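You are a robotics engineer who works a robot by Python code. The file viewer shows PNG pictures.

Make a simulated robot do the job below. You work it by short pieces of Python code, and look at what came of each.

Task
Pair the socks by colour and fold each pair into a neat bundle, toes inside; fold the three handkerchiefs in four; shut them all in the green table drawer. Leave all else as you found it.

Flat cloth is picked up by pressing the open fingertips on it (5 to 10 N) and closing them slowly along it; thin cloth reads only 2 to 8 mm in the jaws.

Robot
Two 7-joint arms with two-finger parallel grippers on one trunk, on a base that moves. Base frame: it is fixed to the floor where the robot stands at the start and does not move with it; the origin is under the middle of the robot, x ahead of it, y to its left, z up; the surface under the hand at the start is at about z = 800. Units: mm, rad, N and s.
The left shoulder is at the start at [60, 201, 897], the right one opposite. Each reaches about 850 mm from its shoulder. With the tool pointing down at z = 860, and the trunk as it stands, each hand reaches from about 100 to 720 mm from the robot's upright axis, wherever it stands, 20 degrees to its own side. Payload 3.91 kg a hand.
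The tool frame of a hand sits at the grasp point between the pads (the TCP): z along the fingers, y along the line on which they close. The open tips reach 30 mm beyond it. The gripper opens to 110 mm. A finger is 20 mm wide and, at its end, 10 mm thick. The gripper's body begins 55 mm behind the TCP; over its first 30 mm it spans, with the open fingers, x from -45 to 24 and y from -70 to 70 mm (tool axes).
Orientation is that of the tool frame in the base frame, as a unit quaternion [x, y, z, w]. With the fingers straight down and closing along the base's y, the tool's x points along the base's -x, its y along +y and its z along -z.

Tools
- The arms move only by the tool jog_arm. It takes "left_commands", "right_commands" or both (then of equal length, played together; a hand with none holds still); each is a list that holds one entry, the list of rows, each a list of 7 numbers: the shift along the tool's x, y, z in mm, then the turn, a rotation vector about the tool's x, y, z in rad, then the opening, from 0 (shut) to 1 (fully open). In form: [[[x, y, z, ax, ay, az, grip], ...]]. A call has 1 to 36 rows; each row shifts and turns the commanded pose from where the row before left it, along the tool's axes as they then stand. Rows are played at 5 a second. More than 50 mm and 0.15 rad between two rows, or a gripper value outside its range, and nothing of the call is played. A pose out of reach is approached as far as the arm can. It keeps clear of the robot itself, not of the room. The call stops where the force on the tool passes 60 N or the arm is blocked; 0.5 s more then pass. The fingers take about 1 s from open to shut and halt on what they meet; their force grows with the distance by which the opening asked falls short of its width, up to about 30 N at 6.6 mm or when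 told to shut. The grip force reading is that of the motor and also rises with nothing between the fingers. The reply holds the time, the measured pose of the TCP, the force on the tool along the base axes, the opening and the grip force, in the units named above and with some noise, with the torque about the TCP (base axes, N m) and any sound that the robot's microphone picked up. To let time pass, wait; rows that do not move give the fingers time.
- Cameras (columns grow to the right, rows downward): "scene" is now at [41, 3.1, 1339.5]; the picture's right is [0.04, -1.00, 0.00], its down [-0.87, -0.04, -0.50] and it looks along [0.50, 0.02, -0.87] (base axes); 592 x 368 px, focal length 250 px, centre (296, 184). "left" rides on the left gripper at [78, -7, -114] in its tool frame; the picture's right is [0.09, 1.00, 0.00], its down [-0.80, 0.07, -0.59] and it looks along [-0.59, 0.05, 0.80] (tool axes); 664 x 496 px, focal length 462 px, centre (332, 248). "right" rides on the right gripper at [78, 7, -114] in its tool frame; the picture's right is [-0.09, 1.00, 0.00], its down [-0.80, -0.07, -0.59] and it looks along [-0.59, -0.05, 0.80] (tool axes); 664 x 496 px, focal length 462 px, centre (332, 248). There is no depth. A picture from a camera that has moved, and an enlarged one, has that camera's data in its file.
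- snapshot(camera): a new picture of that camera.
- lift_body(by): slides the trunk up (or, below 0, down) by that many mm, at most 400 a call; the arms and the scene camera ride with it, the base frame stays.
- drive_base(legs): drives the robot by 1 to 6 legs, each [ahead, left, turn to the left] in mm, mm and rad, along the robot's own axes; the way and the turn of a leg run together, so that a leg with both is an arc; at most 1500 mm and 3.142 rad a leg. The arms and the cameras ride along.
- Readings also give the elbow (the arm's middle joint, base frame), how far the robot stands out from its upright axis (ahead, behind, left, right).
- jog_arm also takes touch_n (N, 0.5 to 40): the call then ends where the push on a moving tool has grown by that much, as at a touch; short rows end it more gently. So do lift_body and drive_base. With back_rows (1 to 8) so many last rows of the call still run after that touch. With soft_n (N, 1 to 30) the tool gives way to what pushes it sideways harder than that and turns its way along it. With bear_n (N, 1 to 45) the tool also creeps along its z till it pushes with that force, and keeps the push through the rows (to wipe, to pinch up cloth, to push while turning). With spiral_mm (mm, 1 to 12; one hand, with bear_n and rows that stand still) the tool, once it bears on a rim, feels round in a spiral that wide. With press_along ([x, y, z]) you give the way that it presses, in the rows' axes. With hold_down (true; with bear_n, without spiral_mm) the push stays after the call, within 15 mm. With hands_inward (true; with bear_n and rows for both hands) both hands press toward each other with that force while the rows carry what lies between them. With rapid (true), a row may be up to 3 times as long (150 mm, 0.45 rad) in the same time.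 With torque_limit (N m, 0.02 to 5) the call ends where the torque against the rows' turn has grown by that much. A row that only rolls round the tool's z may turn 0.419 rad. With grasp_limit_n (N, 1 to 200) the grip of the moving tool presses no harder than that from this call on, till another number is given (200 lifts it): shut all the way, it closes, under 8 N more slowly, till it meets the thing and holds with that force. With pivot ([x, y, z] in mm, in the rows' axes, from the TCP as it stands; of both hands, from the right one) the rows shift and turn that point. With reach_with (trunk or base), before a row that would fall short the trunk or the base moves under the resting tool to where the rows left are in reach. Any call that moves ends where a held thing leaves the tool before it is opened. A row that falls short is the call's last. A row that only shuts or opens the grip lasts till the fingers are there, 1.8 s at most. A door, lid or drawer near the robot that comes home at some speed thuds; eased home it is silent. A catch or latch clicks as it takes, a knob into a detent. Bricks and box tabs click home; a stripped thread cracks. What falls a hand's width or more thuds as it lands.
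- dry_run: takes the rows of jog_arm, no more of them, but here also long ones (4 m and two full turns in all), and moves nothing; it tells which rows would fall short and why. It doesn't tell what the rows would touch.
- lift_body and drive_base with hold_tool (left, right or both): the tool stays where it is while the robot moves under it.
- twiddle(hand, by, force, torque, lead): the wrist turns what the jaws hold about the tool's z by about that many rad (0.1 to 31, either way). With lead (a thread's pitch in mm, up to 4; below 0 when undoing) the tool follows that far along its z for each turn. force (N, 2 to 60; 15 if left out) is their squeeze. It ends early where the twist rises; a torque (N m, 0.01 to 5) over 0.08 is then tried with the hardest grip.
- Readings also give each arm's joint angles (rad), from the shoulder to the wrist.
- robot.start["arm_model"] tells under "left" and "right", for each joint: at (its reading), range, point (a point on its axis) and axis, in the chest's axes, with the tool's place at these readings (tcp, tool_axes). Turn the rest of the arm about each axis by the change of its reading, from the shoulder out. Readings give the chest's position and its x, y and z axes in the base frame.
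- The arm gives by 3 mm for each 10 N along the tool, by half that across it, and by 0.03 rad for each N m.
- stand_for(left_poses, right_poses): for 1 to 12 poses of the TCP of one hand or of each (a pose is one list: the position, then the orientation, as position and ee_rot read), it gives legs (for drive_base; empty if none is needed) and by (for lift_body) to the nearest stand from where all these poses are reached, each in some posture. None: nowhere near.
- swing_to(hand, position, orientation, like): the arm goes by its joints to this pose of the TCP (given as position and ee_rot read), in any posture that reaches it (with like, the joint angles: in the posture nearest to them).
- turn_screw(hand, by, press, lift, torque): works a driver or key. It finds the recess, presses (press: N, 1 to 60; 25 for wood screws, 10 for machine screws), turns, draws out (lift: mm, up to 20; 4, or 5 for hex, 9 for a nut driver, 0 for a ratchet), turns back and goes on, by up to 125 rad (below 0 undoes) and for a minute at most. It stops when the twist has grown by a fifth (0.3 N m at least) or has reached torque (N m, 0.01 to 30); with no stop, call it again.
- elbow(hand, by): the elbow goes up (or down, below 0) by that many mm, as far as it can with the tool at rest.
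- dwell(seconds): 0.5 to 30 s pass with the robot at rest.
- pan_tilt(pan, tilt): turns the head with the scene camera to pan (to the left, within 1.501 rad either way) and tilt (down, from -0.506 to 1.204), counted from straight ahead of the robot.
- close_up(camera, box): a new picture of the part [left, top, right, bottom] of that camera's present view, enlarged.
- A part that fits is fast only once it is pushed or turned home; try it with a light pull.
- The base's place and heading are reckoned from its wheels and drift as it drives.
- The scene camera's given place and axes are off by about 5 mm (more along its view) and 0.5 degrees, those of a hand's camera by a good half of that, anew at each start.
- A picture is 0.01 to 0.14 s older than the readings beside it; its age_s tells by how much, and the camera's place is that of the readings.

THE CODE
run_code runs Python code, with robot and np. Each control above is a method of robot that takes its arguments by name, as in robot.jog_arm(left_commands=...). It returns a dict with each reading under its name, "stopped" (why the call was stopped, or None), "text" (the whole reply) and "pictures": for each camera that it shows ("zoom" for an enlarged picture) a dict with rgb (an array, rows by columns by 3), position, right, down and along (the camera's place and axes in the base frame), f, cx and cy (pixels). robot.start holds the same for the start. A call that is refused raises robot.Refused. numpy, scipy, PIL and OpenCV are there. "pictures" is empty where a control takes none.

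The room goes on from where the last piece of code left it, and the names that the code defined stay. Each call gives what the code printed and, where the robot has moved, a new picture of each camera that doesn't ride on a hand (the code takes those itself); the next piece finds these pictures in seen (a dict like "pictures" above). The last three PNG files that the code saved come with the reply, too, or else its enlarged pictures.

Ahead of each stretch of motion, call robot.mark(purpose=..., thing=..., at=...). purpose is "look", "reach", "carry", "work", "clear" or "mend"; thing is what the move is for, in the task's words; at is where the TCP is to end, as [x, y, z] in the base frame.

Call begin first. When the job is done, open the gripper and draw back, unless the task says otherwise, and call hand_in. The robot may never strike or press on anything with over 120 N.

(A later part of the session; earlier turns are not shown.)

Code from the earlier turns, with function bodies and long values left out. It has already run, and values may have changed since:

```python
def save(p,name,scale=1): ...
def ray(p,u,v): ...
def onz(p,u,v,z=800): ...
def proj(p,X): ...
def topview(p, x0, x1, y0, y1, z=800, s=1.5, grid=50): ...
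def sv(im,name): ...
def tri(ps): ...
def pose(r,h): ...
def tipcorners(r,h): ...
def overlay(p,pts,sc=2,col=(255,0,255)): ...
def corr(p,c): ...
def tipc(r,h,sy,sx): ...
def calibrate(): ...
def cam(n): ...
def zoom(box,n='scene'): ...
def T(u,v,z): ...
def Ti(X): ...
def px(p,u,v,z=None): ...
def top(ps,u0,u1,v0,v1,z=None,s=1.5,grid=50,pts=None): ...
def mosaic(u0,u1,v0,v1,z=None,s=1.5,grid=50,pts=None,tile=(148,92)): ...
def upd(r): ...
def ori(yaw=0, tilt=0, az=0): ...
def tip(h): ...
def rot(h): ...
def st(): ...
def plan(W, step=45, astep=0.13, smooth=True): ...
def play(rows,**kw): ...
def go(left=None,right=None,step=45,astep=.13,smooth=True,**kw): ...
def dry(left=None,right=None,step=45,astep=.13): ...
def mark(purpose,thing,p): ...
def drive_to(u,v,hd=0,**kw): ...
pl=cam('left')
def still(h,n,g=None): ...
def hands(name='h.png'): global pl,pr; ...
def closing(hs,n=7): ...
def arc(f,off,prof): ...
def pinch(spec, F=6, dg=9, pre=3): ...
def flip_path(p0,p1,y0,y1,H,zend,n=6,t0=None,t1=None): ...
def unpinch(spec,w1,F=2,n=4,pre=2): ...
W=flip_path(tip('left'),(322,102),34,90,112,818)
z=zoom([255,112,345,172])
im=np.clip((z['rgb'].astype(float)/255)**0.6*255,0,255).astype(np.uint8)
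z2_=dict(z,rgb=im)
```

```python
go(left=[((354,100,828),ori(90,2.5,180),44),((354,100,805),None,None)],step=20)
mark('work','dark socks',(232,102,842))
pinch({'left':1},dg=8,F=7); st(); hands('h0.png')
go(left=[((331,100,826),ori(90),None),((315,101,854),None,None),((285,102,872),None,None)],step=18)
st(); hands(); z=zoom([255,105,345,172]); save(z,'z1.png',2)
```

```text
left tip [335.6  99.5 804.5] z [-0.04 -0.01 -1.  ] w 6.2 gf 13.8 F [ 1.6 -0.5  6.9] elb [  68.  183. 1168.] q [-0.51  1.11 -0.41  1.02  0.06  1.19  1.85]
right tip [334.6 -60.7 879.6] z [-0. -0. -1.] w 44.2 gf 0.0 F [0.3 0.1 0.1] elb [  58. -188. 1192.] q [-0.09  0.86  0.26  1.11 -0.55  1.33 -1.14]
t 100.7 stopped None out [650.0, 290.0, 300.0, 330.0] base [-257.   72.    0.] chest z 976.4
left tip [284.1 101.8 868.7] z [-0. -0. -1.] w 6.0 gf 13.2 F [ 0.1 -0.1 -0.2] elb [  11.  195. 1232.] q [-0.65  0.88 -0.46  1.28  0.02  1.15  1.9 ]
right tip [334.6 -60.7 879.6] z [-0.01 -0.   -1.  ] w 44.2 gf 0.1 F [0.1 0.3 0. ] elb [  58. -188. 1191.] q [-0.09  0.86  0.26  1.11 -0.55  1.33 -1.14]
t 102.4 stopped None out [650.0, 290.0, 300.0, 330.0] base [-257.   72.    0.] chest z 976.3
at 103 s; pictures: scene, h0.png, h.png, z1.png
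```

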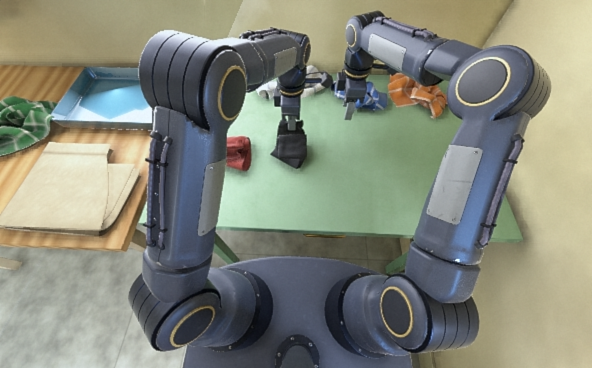

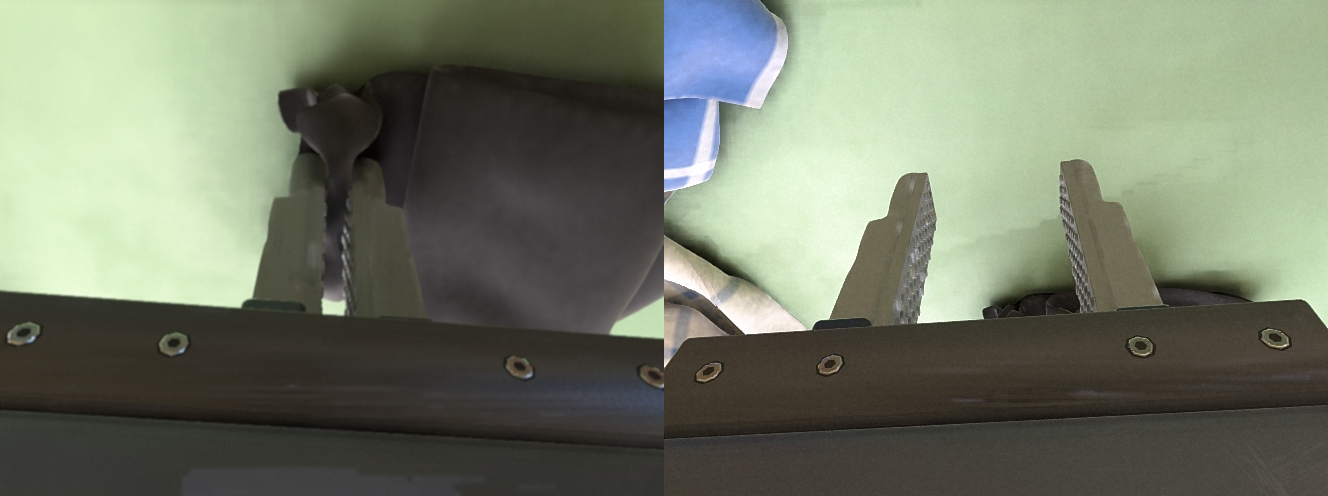

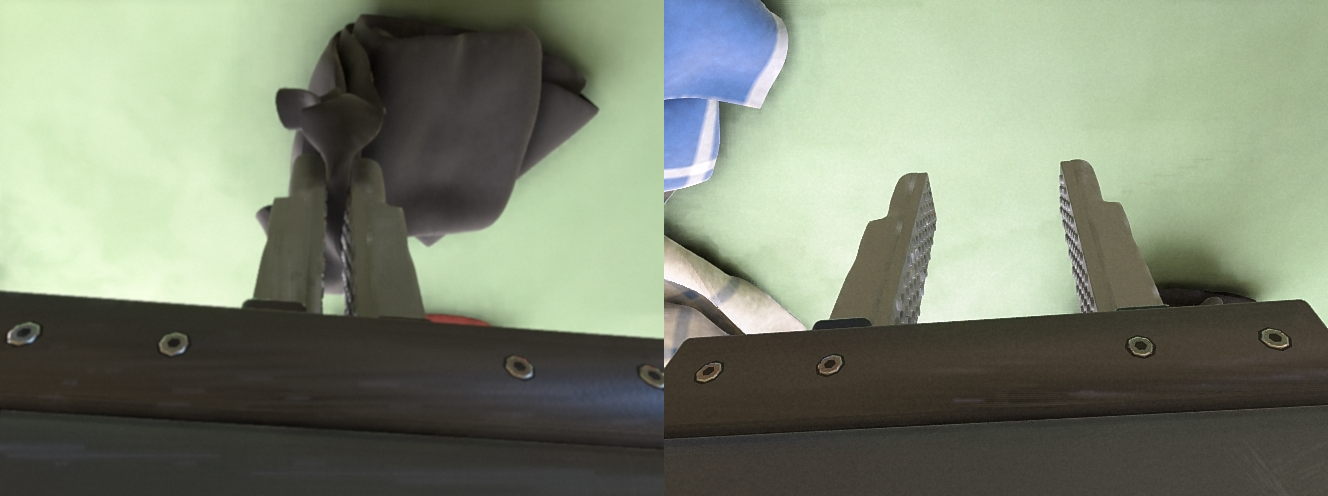

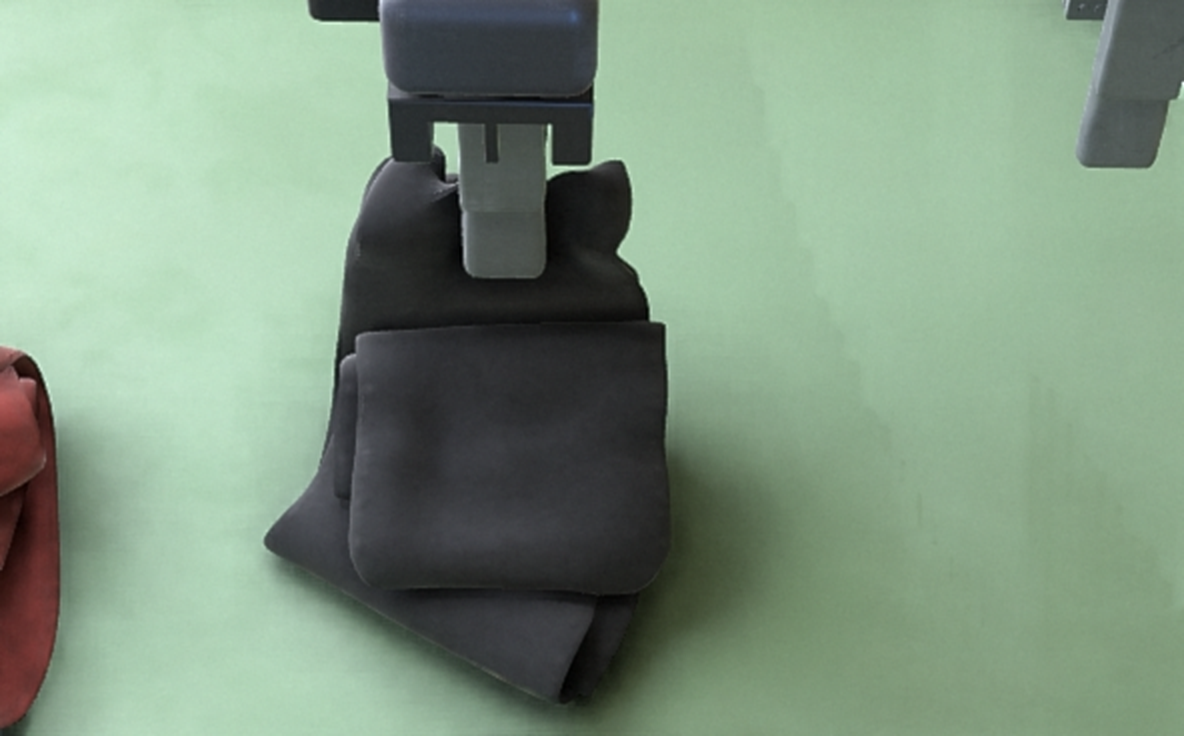

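```python
go(left=[((258,102,868),None,None),((240,102,853),None,None),((232,102,832),None,None)],step=15)
st(); hands('h0.png'); z=zoom([255,115,345,182]); save(z,'z1.png',2)
```

```text
left tip [231.5 102.4 833.2] z [-0. -0. -1.] w 6.2 gf 13.9 F [ 0.  -0.5  1.7] elb [  -9.  195. 1248.] q [-0.72  0.83 -0.46  1.54  0.01  0.96  1.94]
right tip [334.6 -60.7 879.6] z [-0. -0. -1.] w 44.2 gf 0.1 F [0.2 0.2 0. ] elb [  58. -188. 1191.] q [-0.09  0.86  0.26  1.11 -0.55  1.33 -1.14]
t 104.4 stopped None out [650.0, 290.0, 300.0, 330.0] base [-257.   72.    0.] chest z 976.4
at 105 s; pictures: scene, h0.png, z1.png
```

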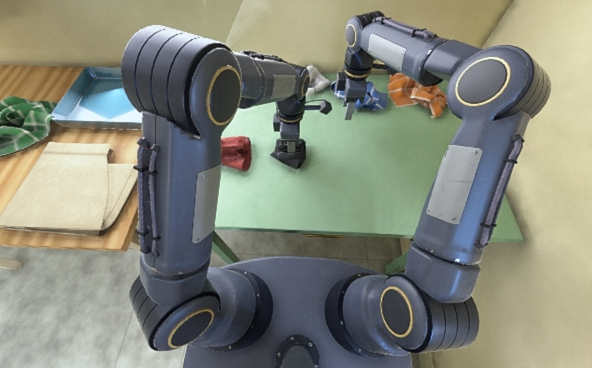

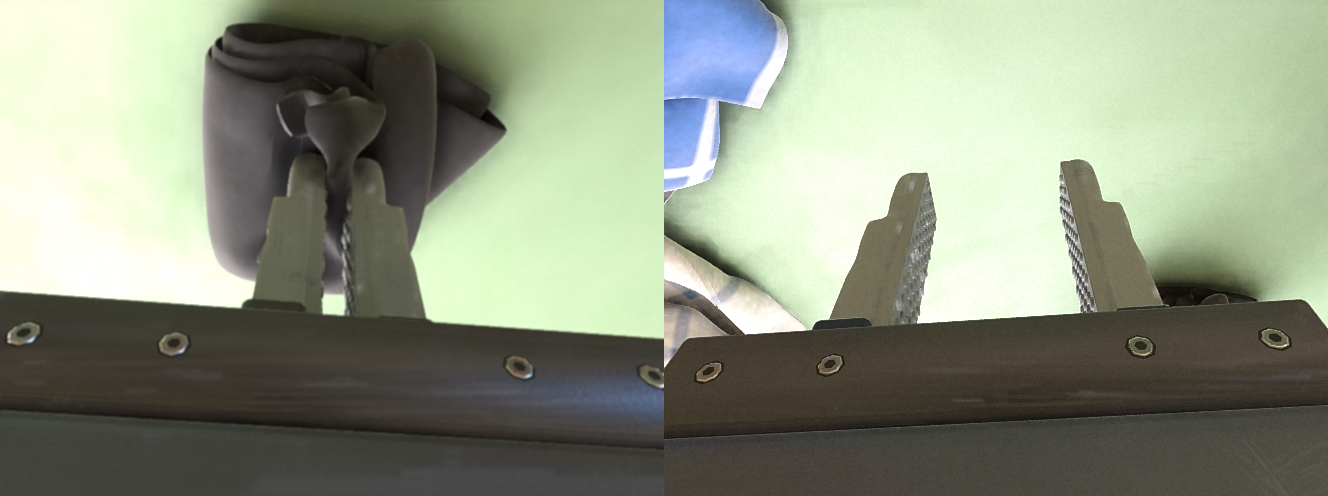

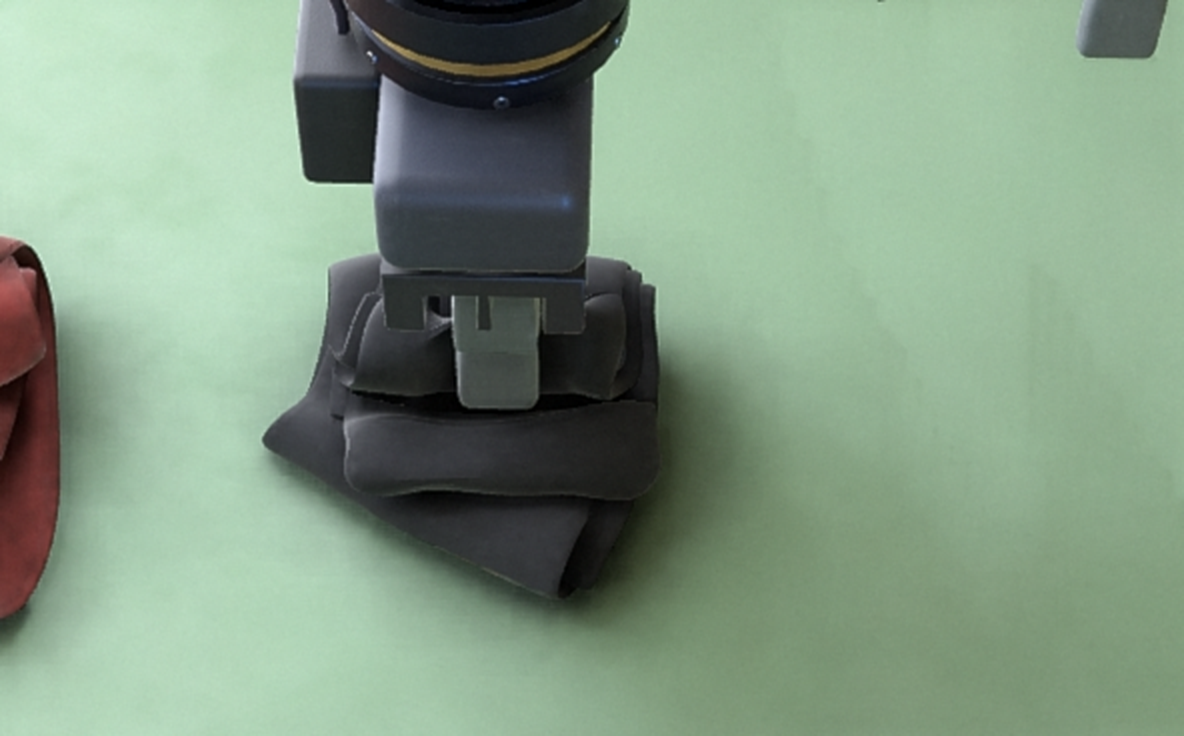

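```python
mark('clear','dark socks',(185,102,885))
go(left=[((228,102,840),None,34,3),((182,102,841),None,None,4),((172,110,885),None,None,2)],step=30)
st(); hands(); z=zoom([215,115,325,188]); save(z,'z1.png',2)
```

```text
left tip [171.6 109.7 884. ] z [-0. -0. -1.] w 34.1 gf 0.1 F [ 0.1 -0.4 -0.4] elb [ -69.  224. 1286.] q [-0.87  0.62 -0.51  1.72 -0.04  1.01  2.02]
right tip [334.6 -60.6 879.6] z [-0.01 -0.   -1.  ] w 44.2 gf 0.0 F [ 0.1  0.2 -0.1] elb [  59. -187. 1191.] q [-0.09  0.86  0.26  1.11 -0.55  1.33 -1.14]
t 107.3 stopped None out [650.0, 290.0, 300.0, 330.0] base [-257.   72.    0.] chest z 976.3
at 107 s; pictures: scene, h.png, z1.png
```

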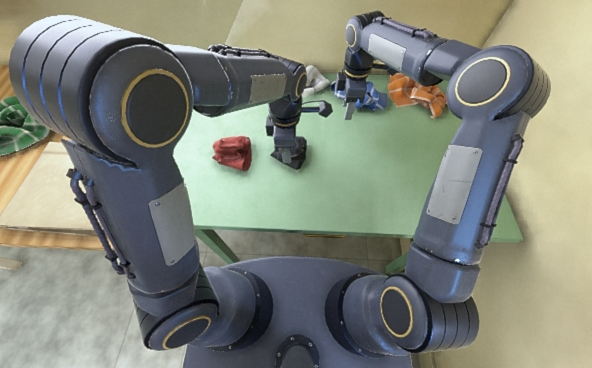

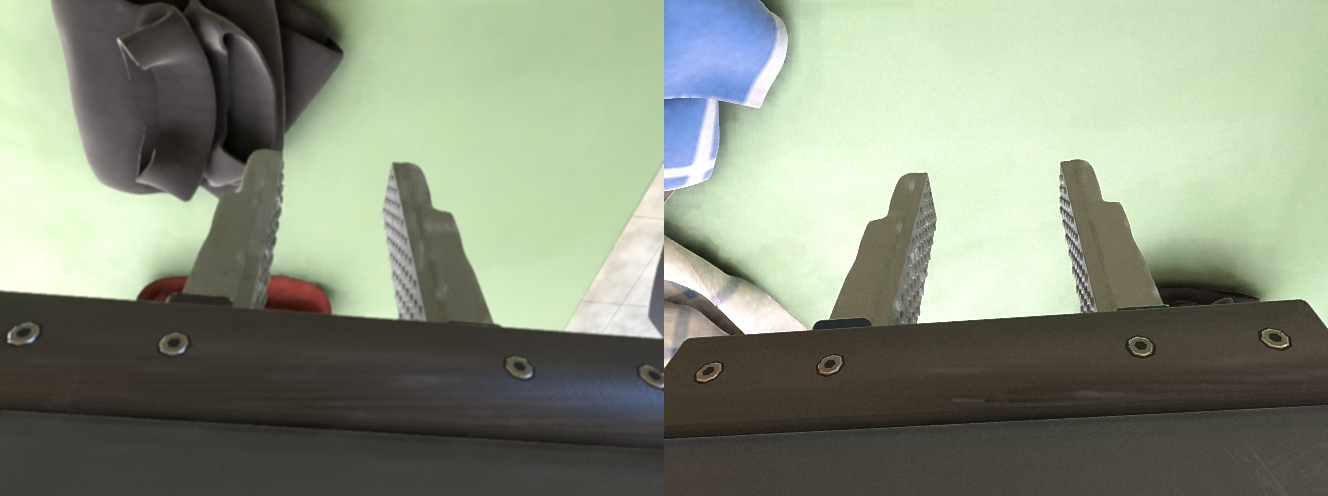

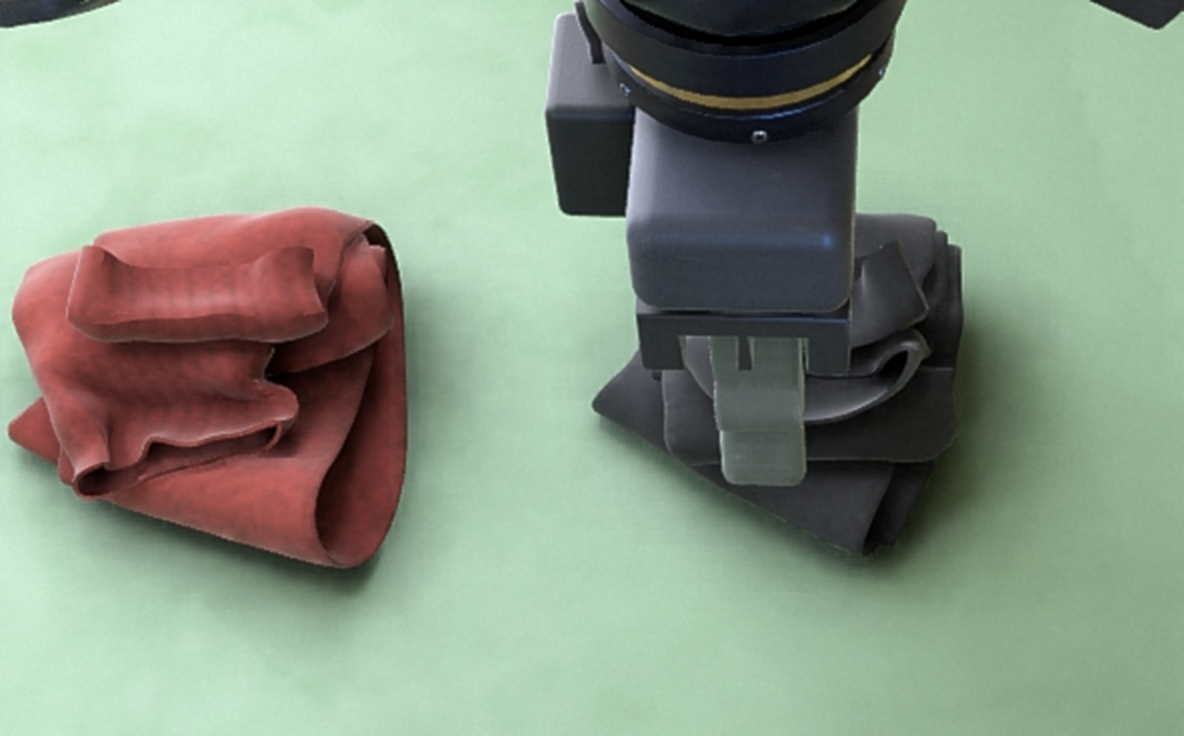

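```python
def tr(*obs):
    X,res=tri(obs); return Ti(X).round(1),res
print('black corner',tr((z,893/2,243/2),(pl,118,40)))
print('black nose side',tr((z,927/2,318/2),(pl,188,30)))
zl=zoom([60,0,360,224],'left'); save(dict(zl,rgb=np.clip((zl['rgb']/255.)**.7*255,0,255)),'z2.png',1.5)
# red from two scene stands
zr=mosaic.ps
print([px(z,*(np.array(uv)/2),z=840).round() for uv in[(84,246),(314,247),(200,270),(200,338),(75,335),(328,325)]])
```

```text
black corner (array([245.2,  77.7, 859.9]), [array([0.9, 0.7]), array([-1. ,  1.8])])
black nose side (array([220.8,  70. , 859.3]), [array([-3.4, -2.1]), array([ 2.8, -6.7])])
[array([255., 318., 840.]), array([256., 250., 840.]), array([247., 282., 840.]), array([222., 278., 840.]), array([222., 315., 840.]), array([227., 242., 840.])]
at 107 s; pictures: z2.png
```

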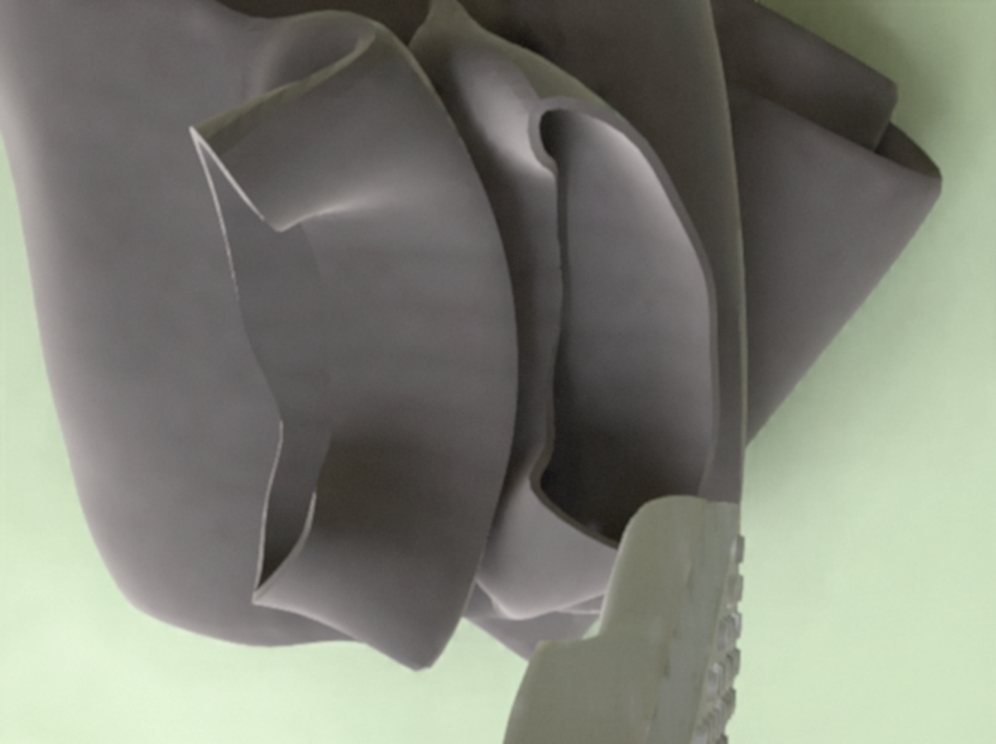

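```python
mark('work','dark socks',(178,103,842))
go(left=[((235,104,895),ori(35),40),((274,103,875),ori(0),None),((274,103,848),None,None)],step=35)
hands('h0.png')
go(left=[((225,103,847),None,None),((172,103,842),None,None)],step=16)
st(); hands('h1.png')
mark('reach','red socks',(275,282,875))
go(left=[((165,125,880),None,None),((230,230,895),None,50),((275,282,880),None,None)])
hands(); z=zoom([205,115,325,188]); save(z,'z1.png',2)
```

```text
left tip [172.1 103.4 841.9] z [ 0.  0. -1.] w 40.1 gf 0.0 F [ 0.  -0.2 -0.3] elb [ -25.  257. 1268.] q [-0.59  0.65 -0.14  1.76 -0.29  0.92  0.67]
right tip [334.7 -60.6 879.5] z [-0.01 -0.   -1.  ] w 44.2 gf 0.1 F [ 0.2  0.  -0.2] elb [  59. -187. 1191.] q [-0.09  0.86  0.26  1.11 -0.55  1.33 -1.14]
t 112.6 stopped None out [650.0, 290.0, 300.0, 330.0] base [-257.   72.    0.] chest z 976.3
at 115 s; pictures: scene, h1.png, h.png, z1.png
```

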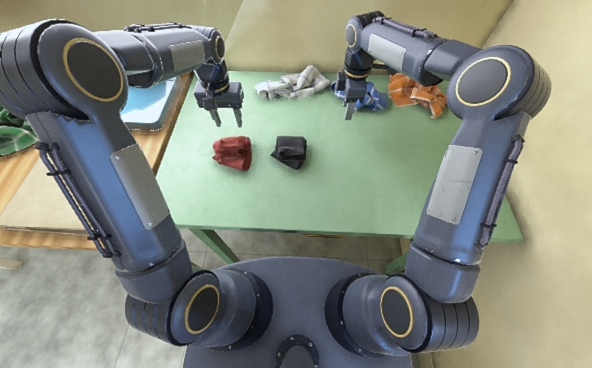

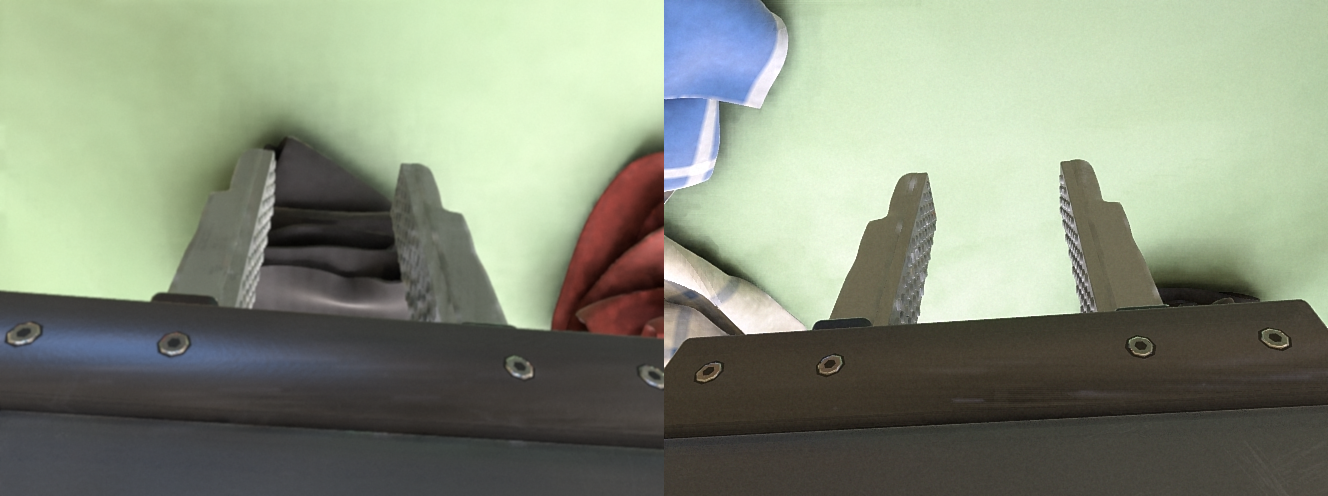

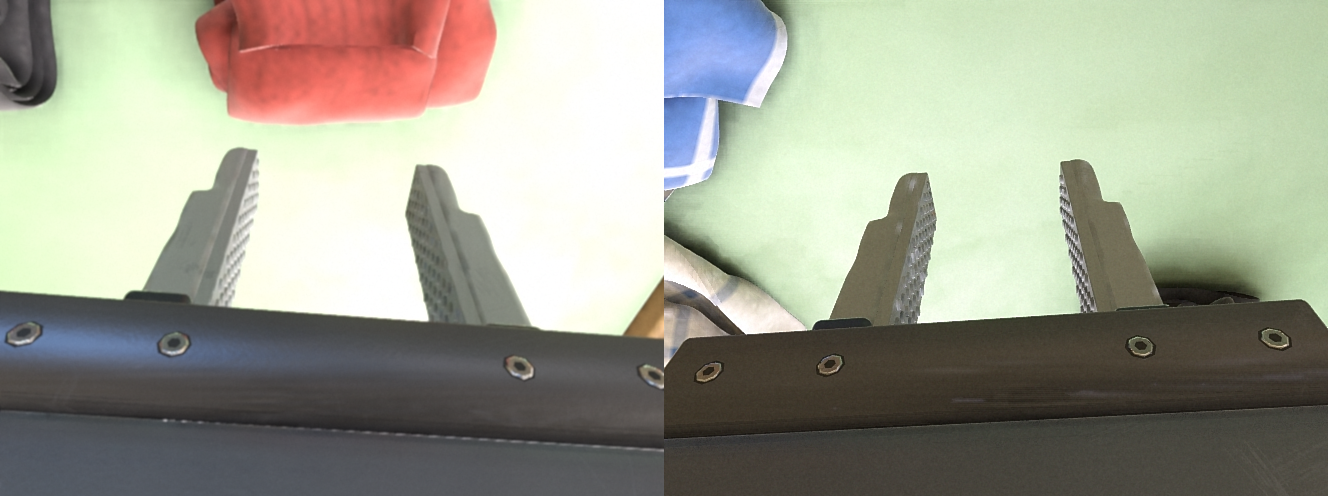

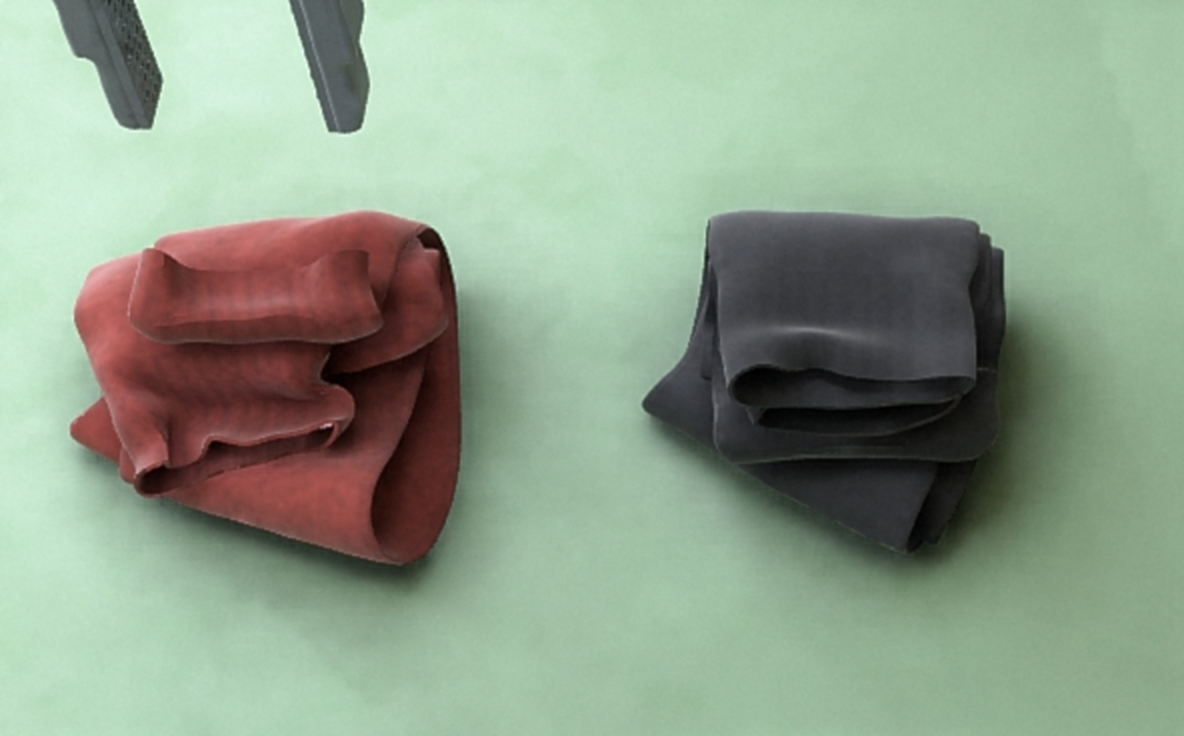

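```python
a,_=tr((z,367/2,251/2),(pl,239,51)); b,_2=tr((z,148/2,250/2),(pl,434,57)); m,_3=tr((z,265/2,268/2),(pl,330,45))
print(a,_,b,_2,m,_3)
```

```text
[243.7 246.5 854.4] [array([-0.1,  0.1]), array([-0.1,  0.1])] [238.7 310.2 858.8] [array([-1.4,  0.2]), array([-2.4,  0.4])] [239.8 276.9 850.5] [array([ 0.2, -0.1]), array([ 0.3, -0.2])]
at 115 s; pictures: none, as the robot has not moved
```

```python
mark('work','red socks',(172,278,840))
go(left=[((266,278,858),None,48),((258,278,846),None,None),((220,278,845),None,None),((170,278,838),None,None)],step=16)
st(); hands('h1.png')
mark('clear','red socks',(150,300,900))
go(left=[((160,285,870),None,None),((170,380,905),None,None)])
z=zoom([205,115,325,188]); save(z,'z1.png',2)
zk=zoom([240,55,460,130]); save(zk,'z2.png',2)
```

```text
left tip [170.  277.7 838.4] z [ 0. -0. -1.] w 47.0 gf 0.1 F [ 0.2 -0.1 -0.2] elb [ -61.  343. 1278.] q [-0.26  0.43 -0.24  1.91 -0.34  0.86  0.28]
right tip [334.5 -60.2 879.7] z [-0.01 -0.   -1.  ] w 44.2 gf 0.1 F [ 0.1  0.1 -0.2] elb [  59. -187. 1191.] q [-0.09  0.86  0.26  1.11 -0.55  1.33 -1.14]
t 117.0 stopped None out [650.0, 290.0, 330.0, 330.0] base [-257.   72.    0.] chest z 976.3
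at 119 s; pictures: scene, h1.png, z1.png, z2.png
```

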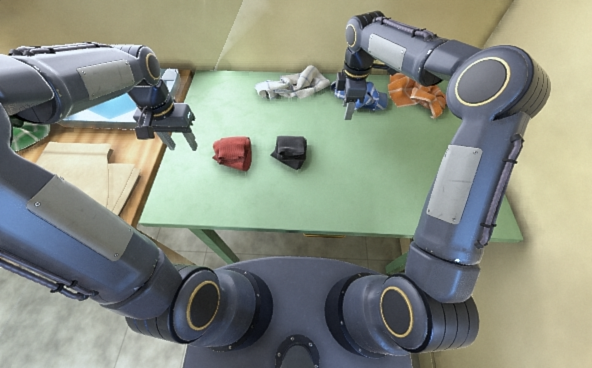

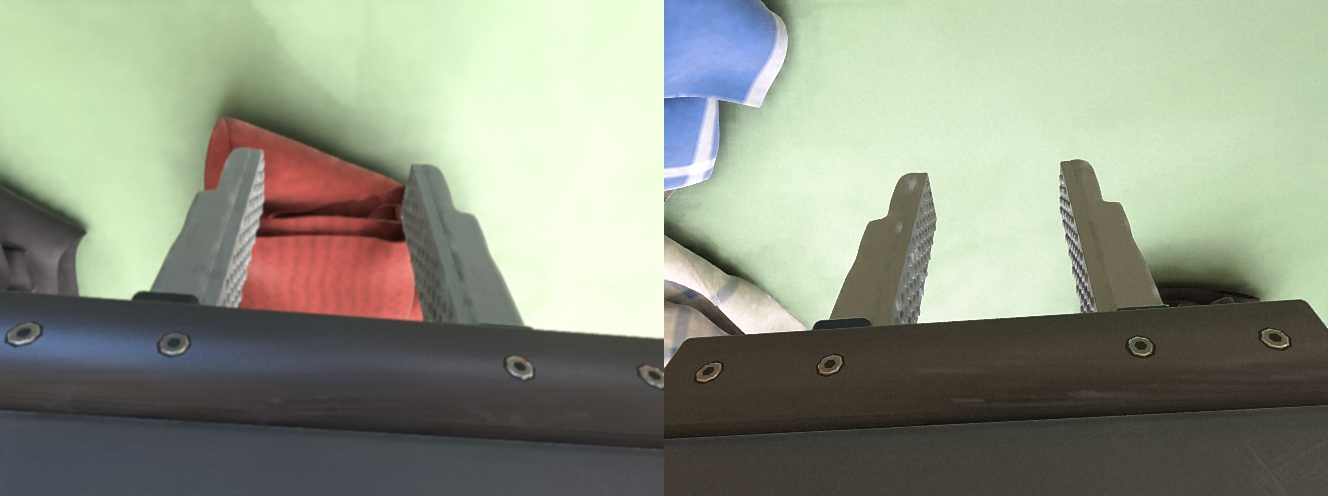

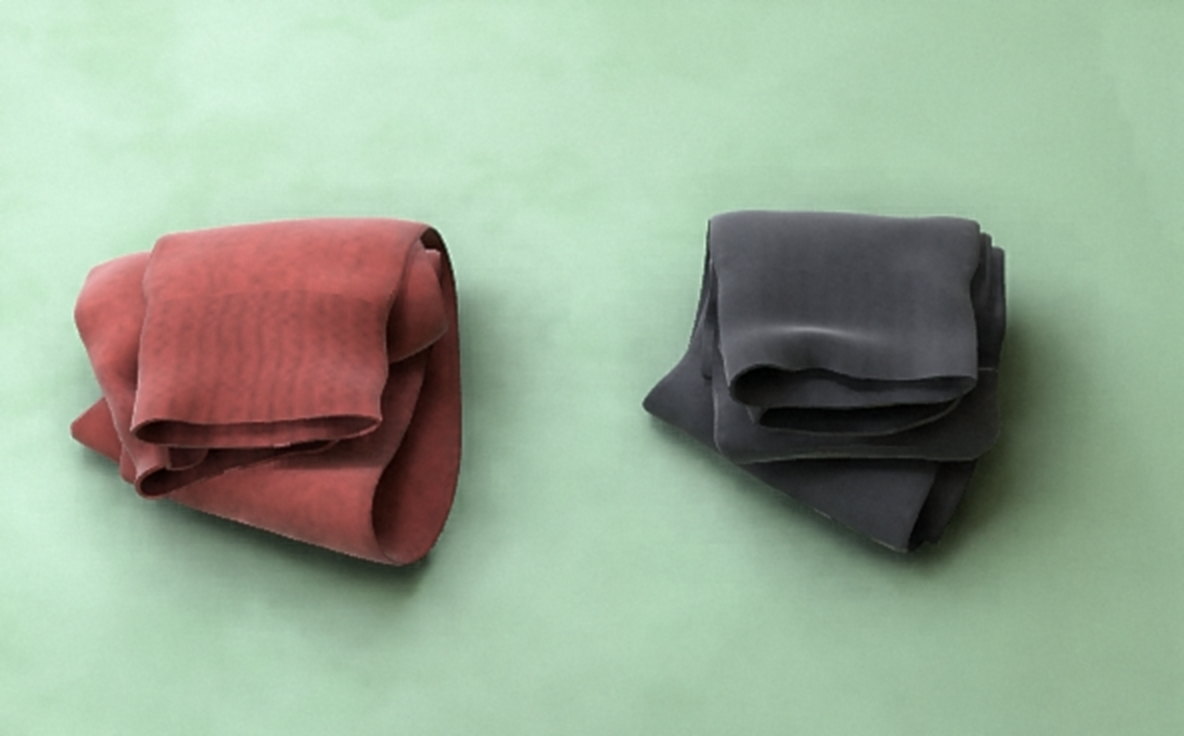

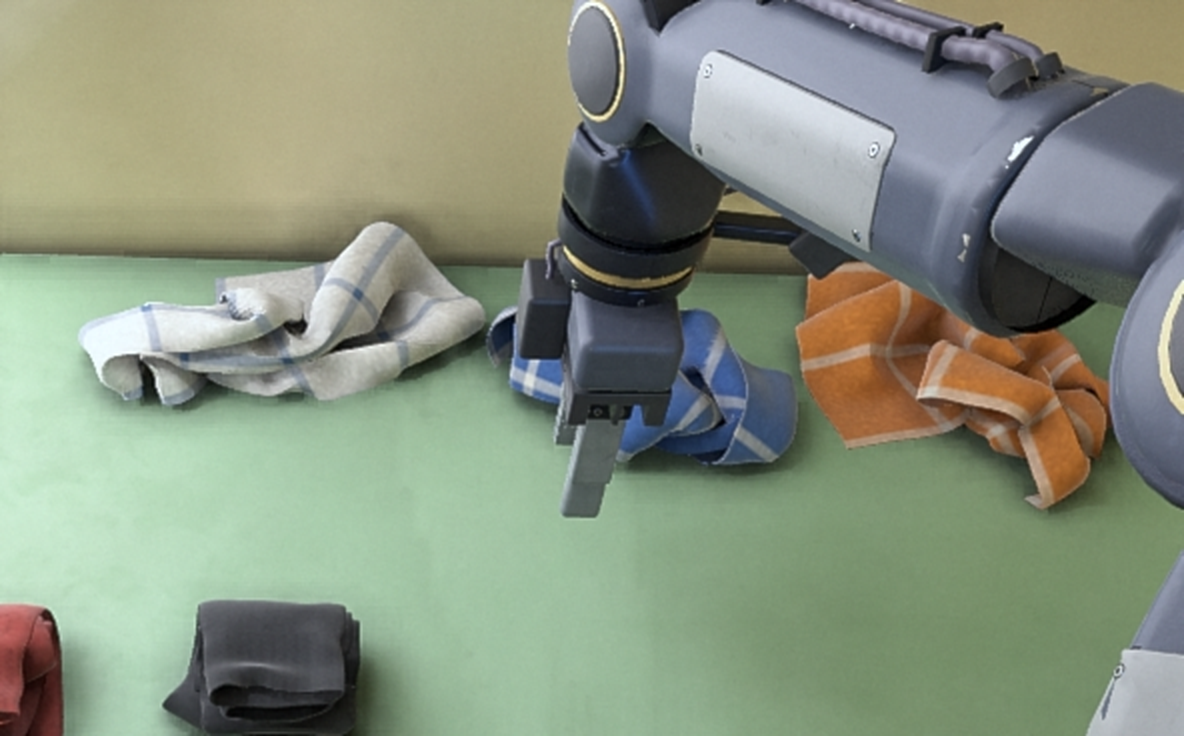

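```python
oldO=zoom([380,70,460,120]); oldW=zoom([250,60,335,113])
mark('reach','orange handkerchief',(445,-252,800))
drive_to(-243,-55); st()
zO=zoom([335,68,425,124]); save(zO,'z1.png',2)
zB=zoom([280,68,370,124]); save(zB,'z2.png',2)
zW=zoom([205,55,305,117]); save(zW,'z3.png',2)
```

```text
None
left tip [183.5 250.7 904.5] z [ 0. -0. -1.] w 47.0 gf 0.1 F [-0.1 -0.2 -0.3] elb [ -95.  245. 1287.] q [-0.11  0.26 -0.29  1.77 -0.31  1.08 -0.02]
right tip [ 348.1 -188.   879.6] z [-0.01 -0.   -1.  ] w 44.2 gf 0.1 F [ 0.   0.2 -0.1] elb [  72. -316. 1191.] q [-0.09  0.86  0.26  1.11 -0.55  1.33 -1.14]
t 120.5 stopped None out [650.0, 290.0, 370.0, 330.0] base [-244.  -61.    0.] chest z 976.3
at 120 s; pictures: scene, z1.png, z2.png, z3.png
```

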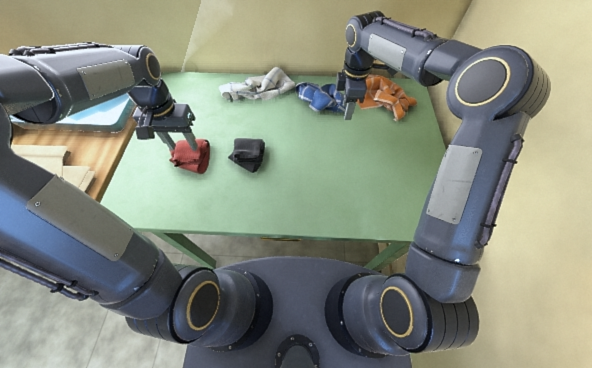

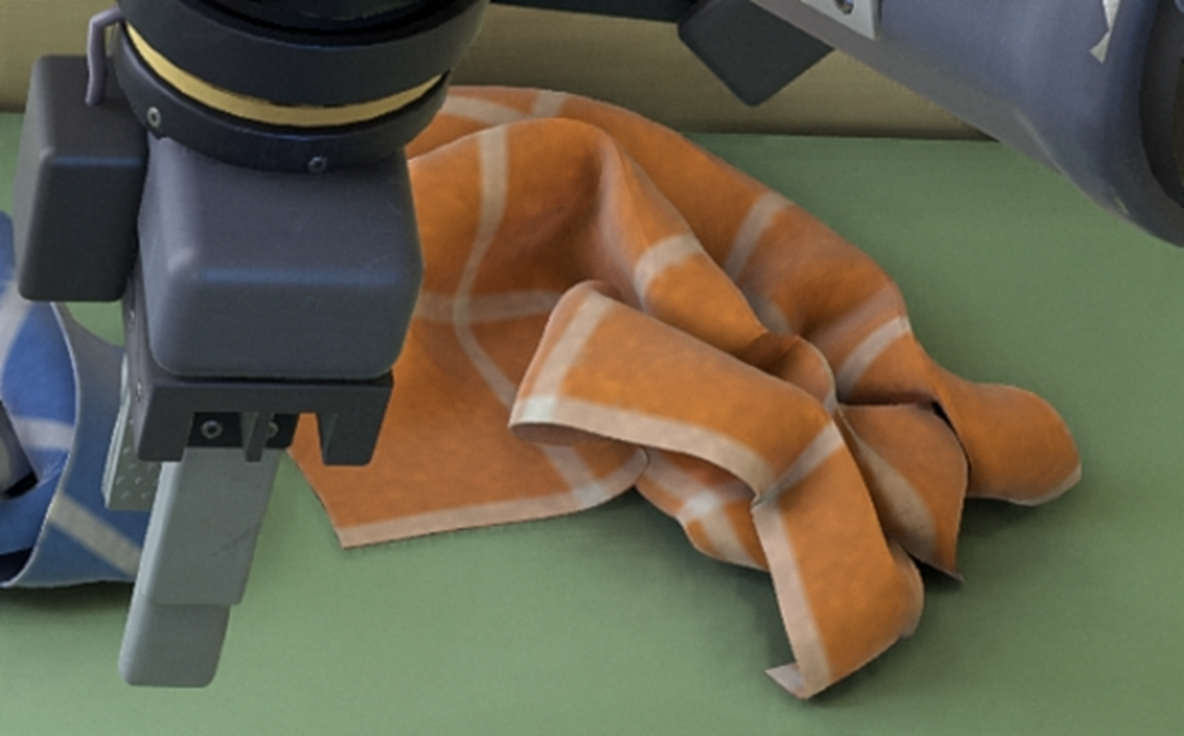

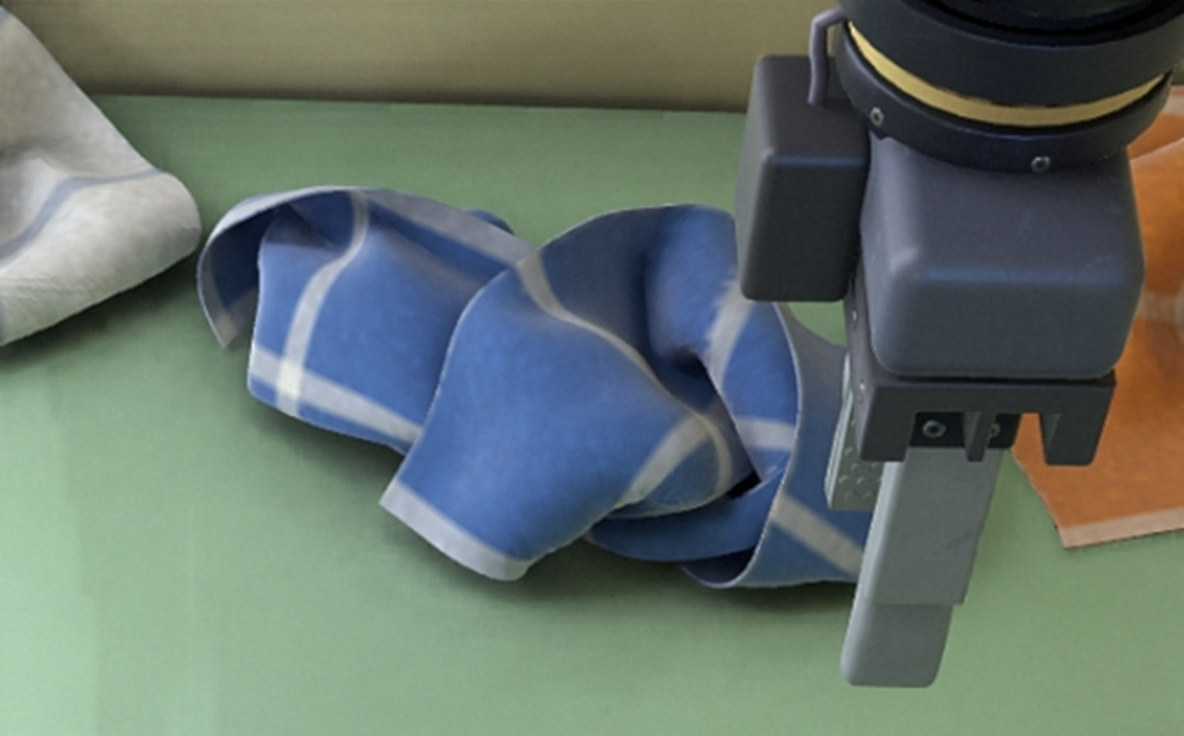

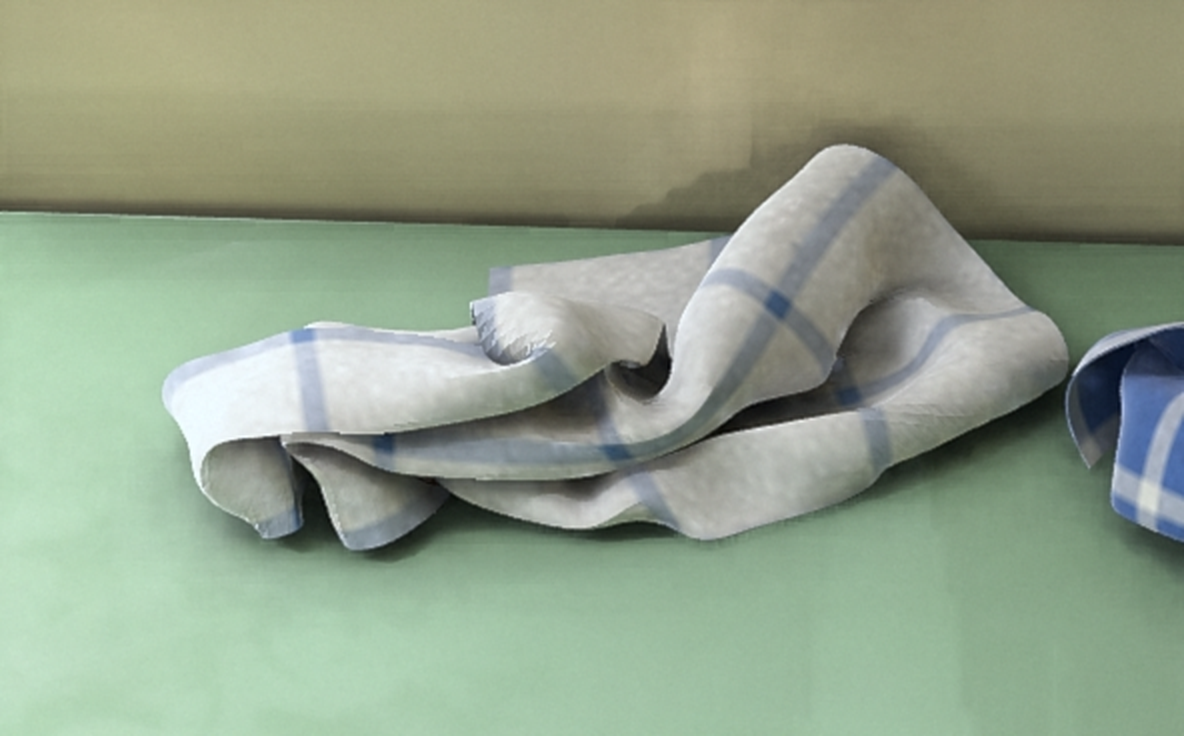

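```python
save(oldO,'z1.png',2); save(oldW,'z2.png',2)
for uv in[(345,548),(590,500),(462,310),(768,670),(806,697),(963,580)]: print(uv,px(zO,uv[0]/2,uv[1]/2,801).round())
for uv in[(489,270),(722,238)]: print(uv,px(zW,uv[0]/2,uv[1]/2,802).round())
```

```text
(345, 548) [ 443. -257.  801.]
(590, 500) [ 462. -323.  801.]
(462, 310) [ 535. -298.  801.]
(768, 670) [ 403. -361.  801.]
(806, 697) [ 394. -369.  801.]
(963, 580) [ 436. -416.  801.]
(489, 270) [596. 159. 802.]
(722, 238) [614.  87. 802.]
at 120 s; pictures: z1.png, z2.png
```

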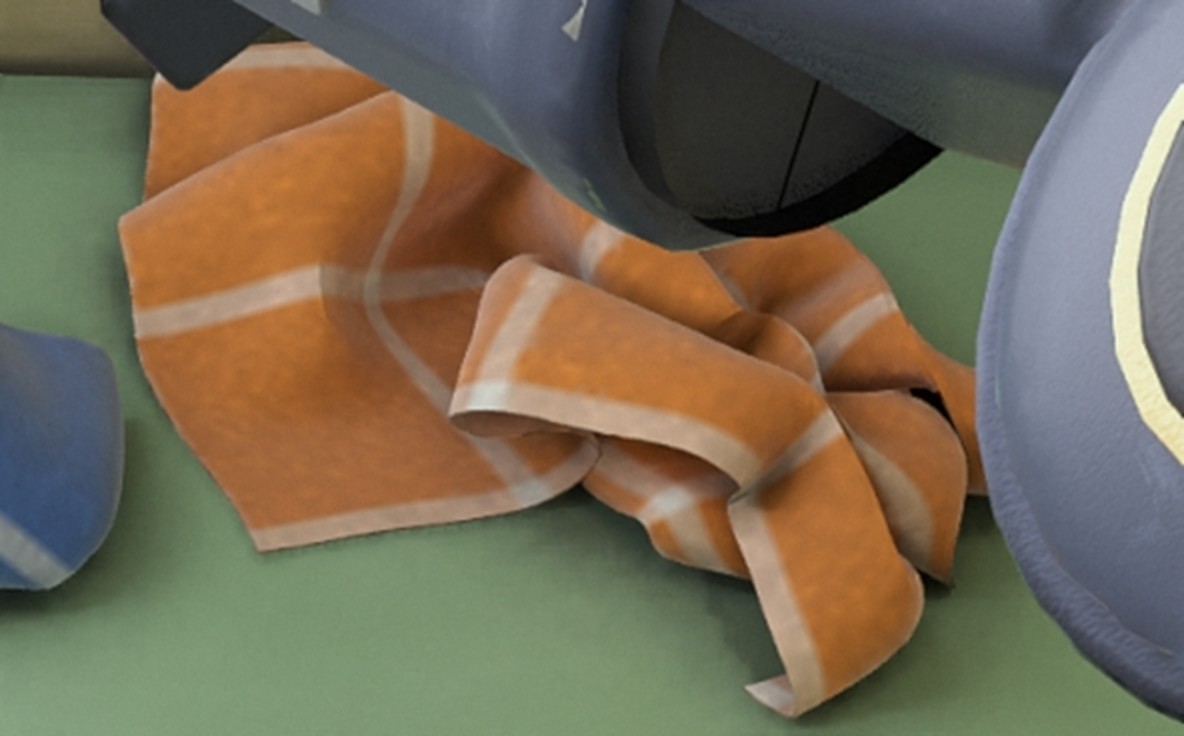

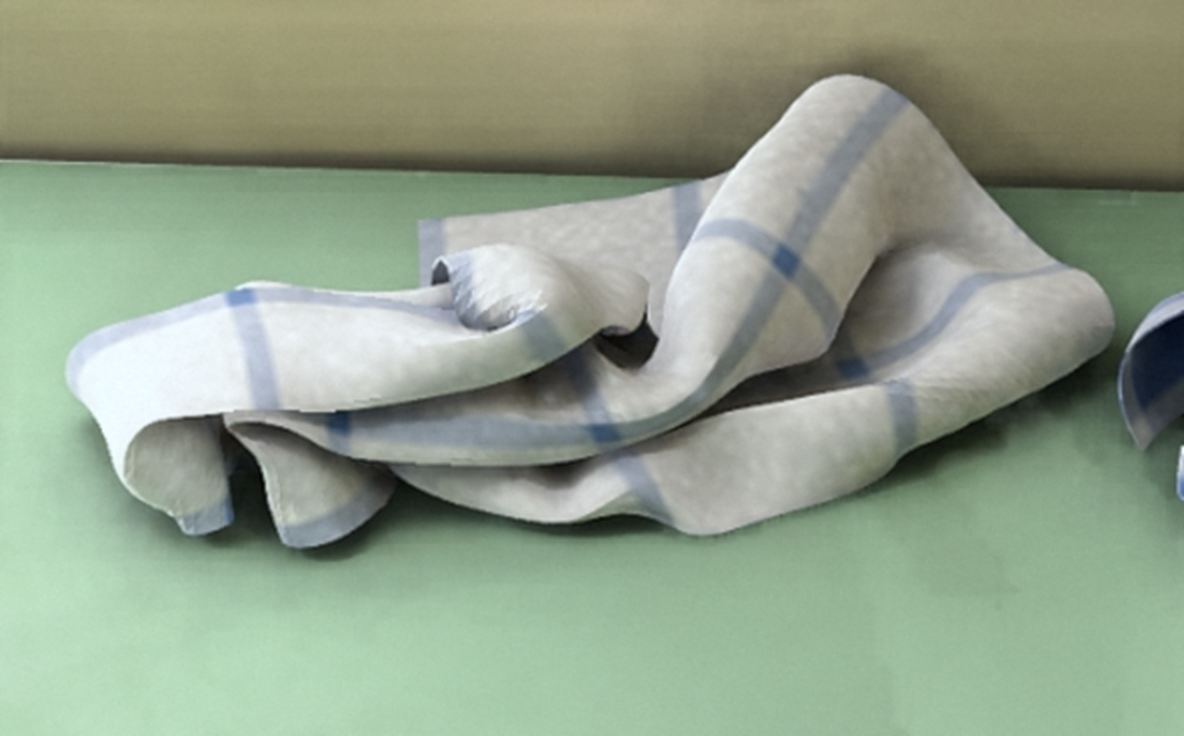

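```python
print(tr((zO,345/2,548/2),(oldO,258/2,551/2)),tr((zO,510/2,425/2),(oldO,450/2,412/2)),tr((zO,768/2,670/2),(oldO,746/2,686/2)),tr((zO,645/2,455/2),(oldO,598/2,442/2)))
print(px(oldO,135/2,340/2,805).round(),px(oldO,215/2,470/2,801).round())
A=np.array([443,-257]);e1=np.array([.955,.30]);e2=np.array([.30,-.955]); c=A+17*e1+22*e2
oR=ori(17,14,17)
dry(right=[((*c,850),oR,32),((*c,803),None,None)])
mark('reach','orange handkerchief',(*c,803))
go(right=[((420,-250,880),ori(40,8,17),36),((c[0]-8,c[1]-2,850),oR,32)])
st(); hands()
```

```text
(array([ 454.4, -260.4,  790.5]), [array([ 0. , -0.6]), array([-0. ,  0.6])]) (array([ 473.7, -299.7,  816. ]), [array([ 0. , -0.9]), array([-0.1,  1. ])]) (array([ 409.9, -364. ,  794.2]), [array([ 0. , -0.4]), array([-0. ,  0.5])]) (array([ 471.5, -336.6,  809.4]), [array([ 0.1, -1.6]), array([-0.1,  1.8])])
[ 510. -235.  805.] [ 470. -249.  801.]
12 rows: every row is in reach
left tip [183.4 250.8 904.5] z [ 0. -0. -1.] w 47.0 gf 0.1 F [-0.1 -0.1 -0.3] elb [ -95.  245. 1287.] q [-0.11  0.26 -0.29  1.77 -0.31  1.08 -0.02]
right tip [ 458.1 -275.   849.8] z [ 0.23  0.07 -0.97] w 31.2 gf 0.1 F [ 0.3  0.2 -0.2] elb [  99. -326. 1151.] q [ 0.01  0.99  0.04  0.84 -0.35  1.09 -0.2 ]
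t 123.1 stopped None out [730.0, 290.0, 370.0, 330.0] base [-244.  -61.    0.] chest z 976.4
at 123 s; pictures: scene, h.png
```

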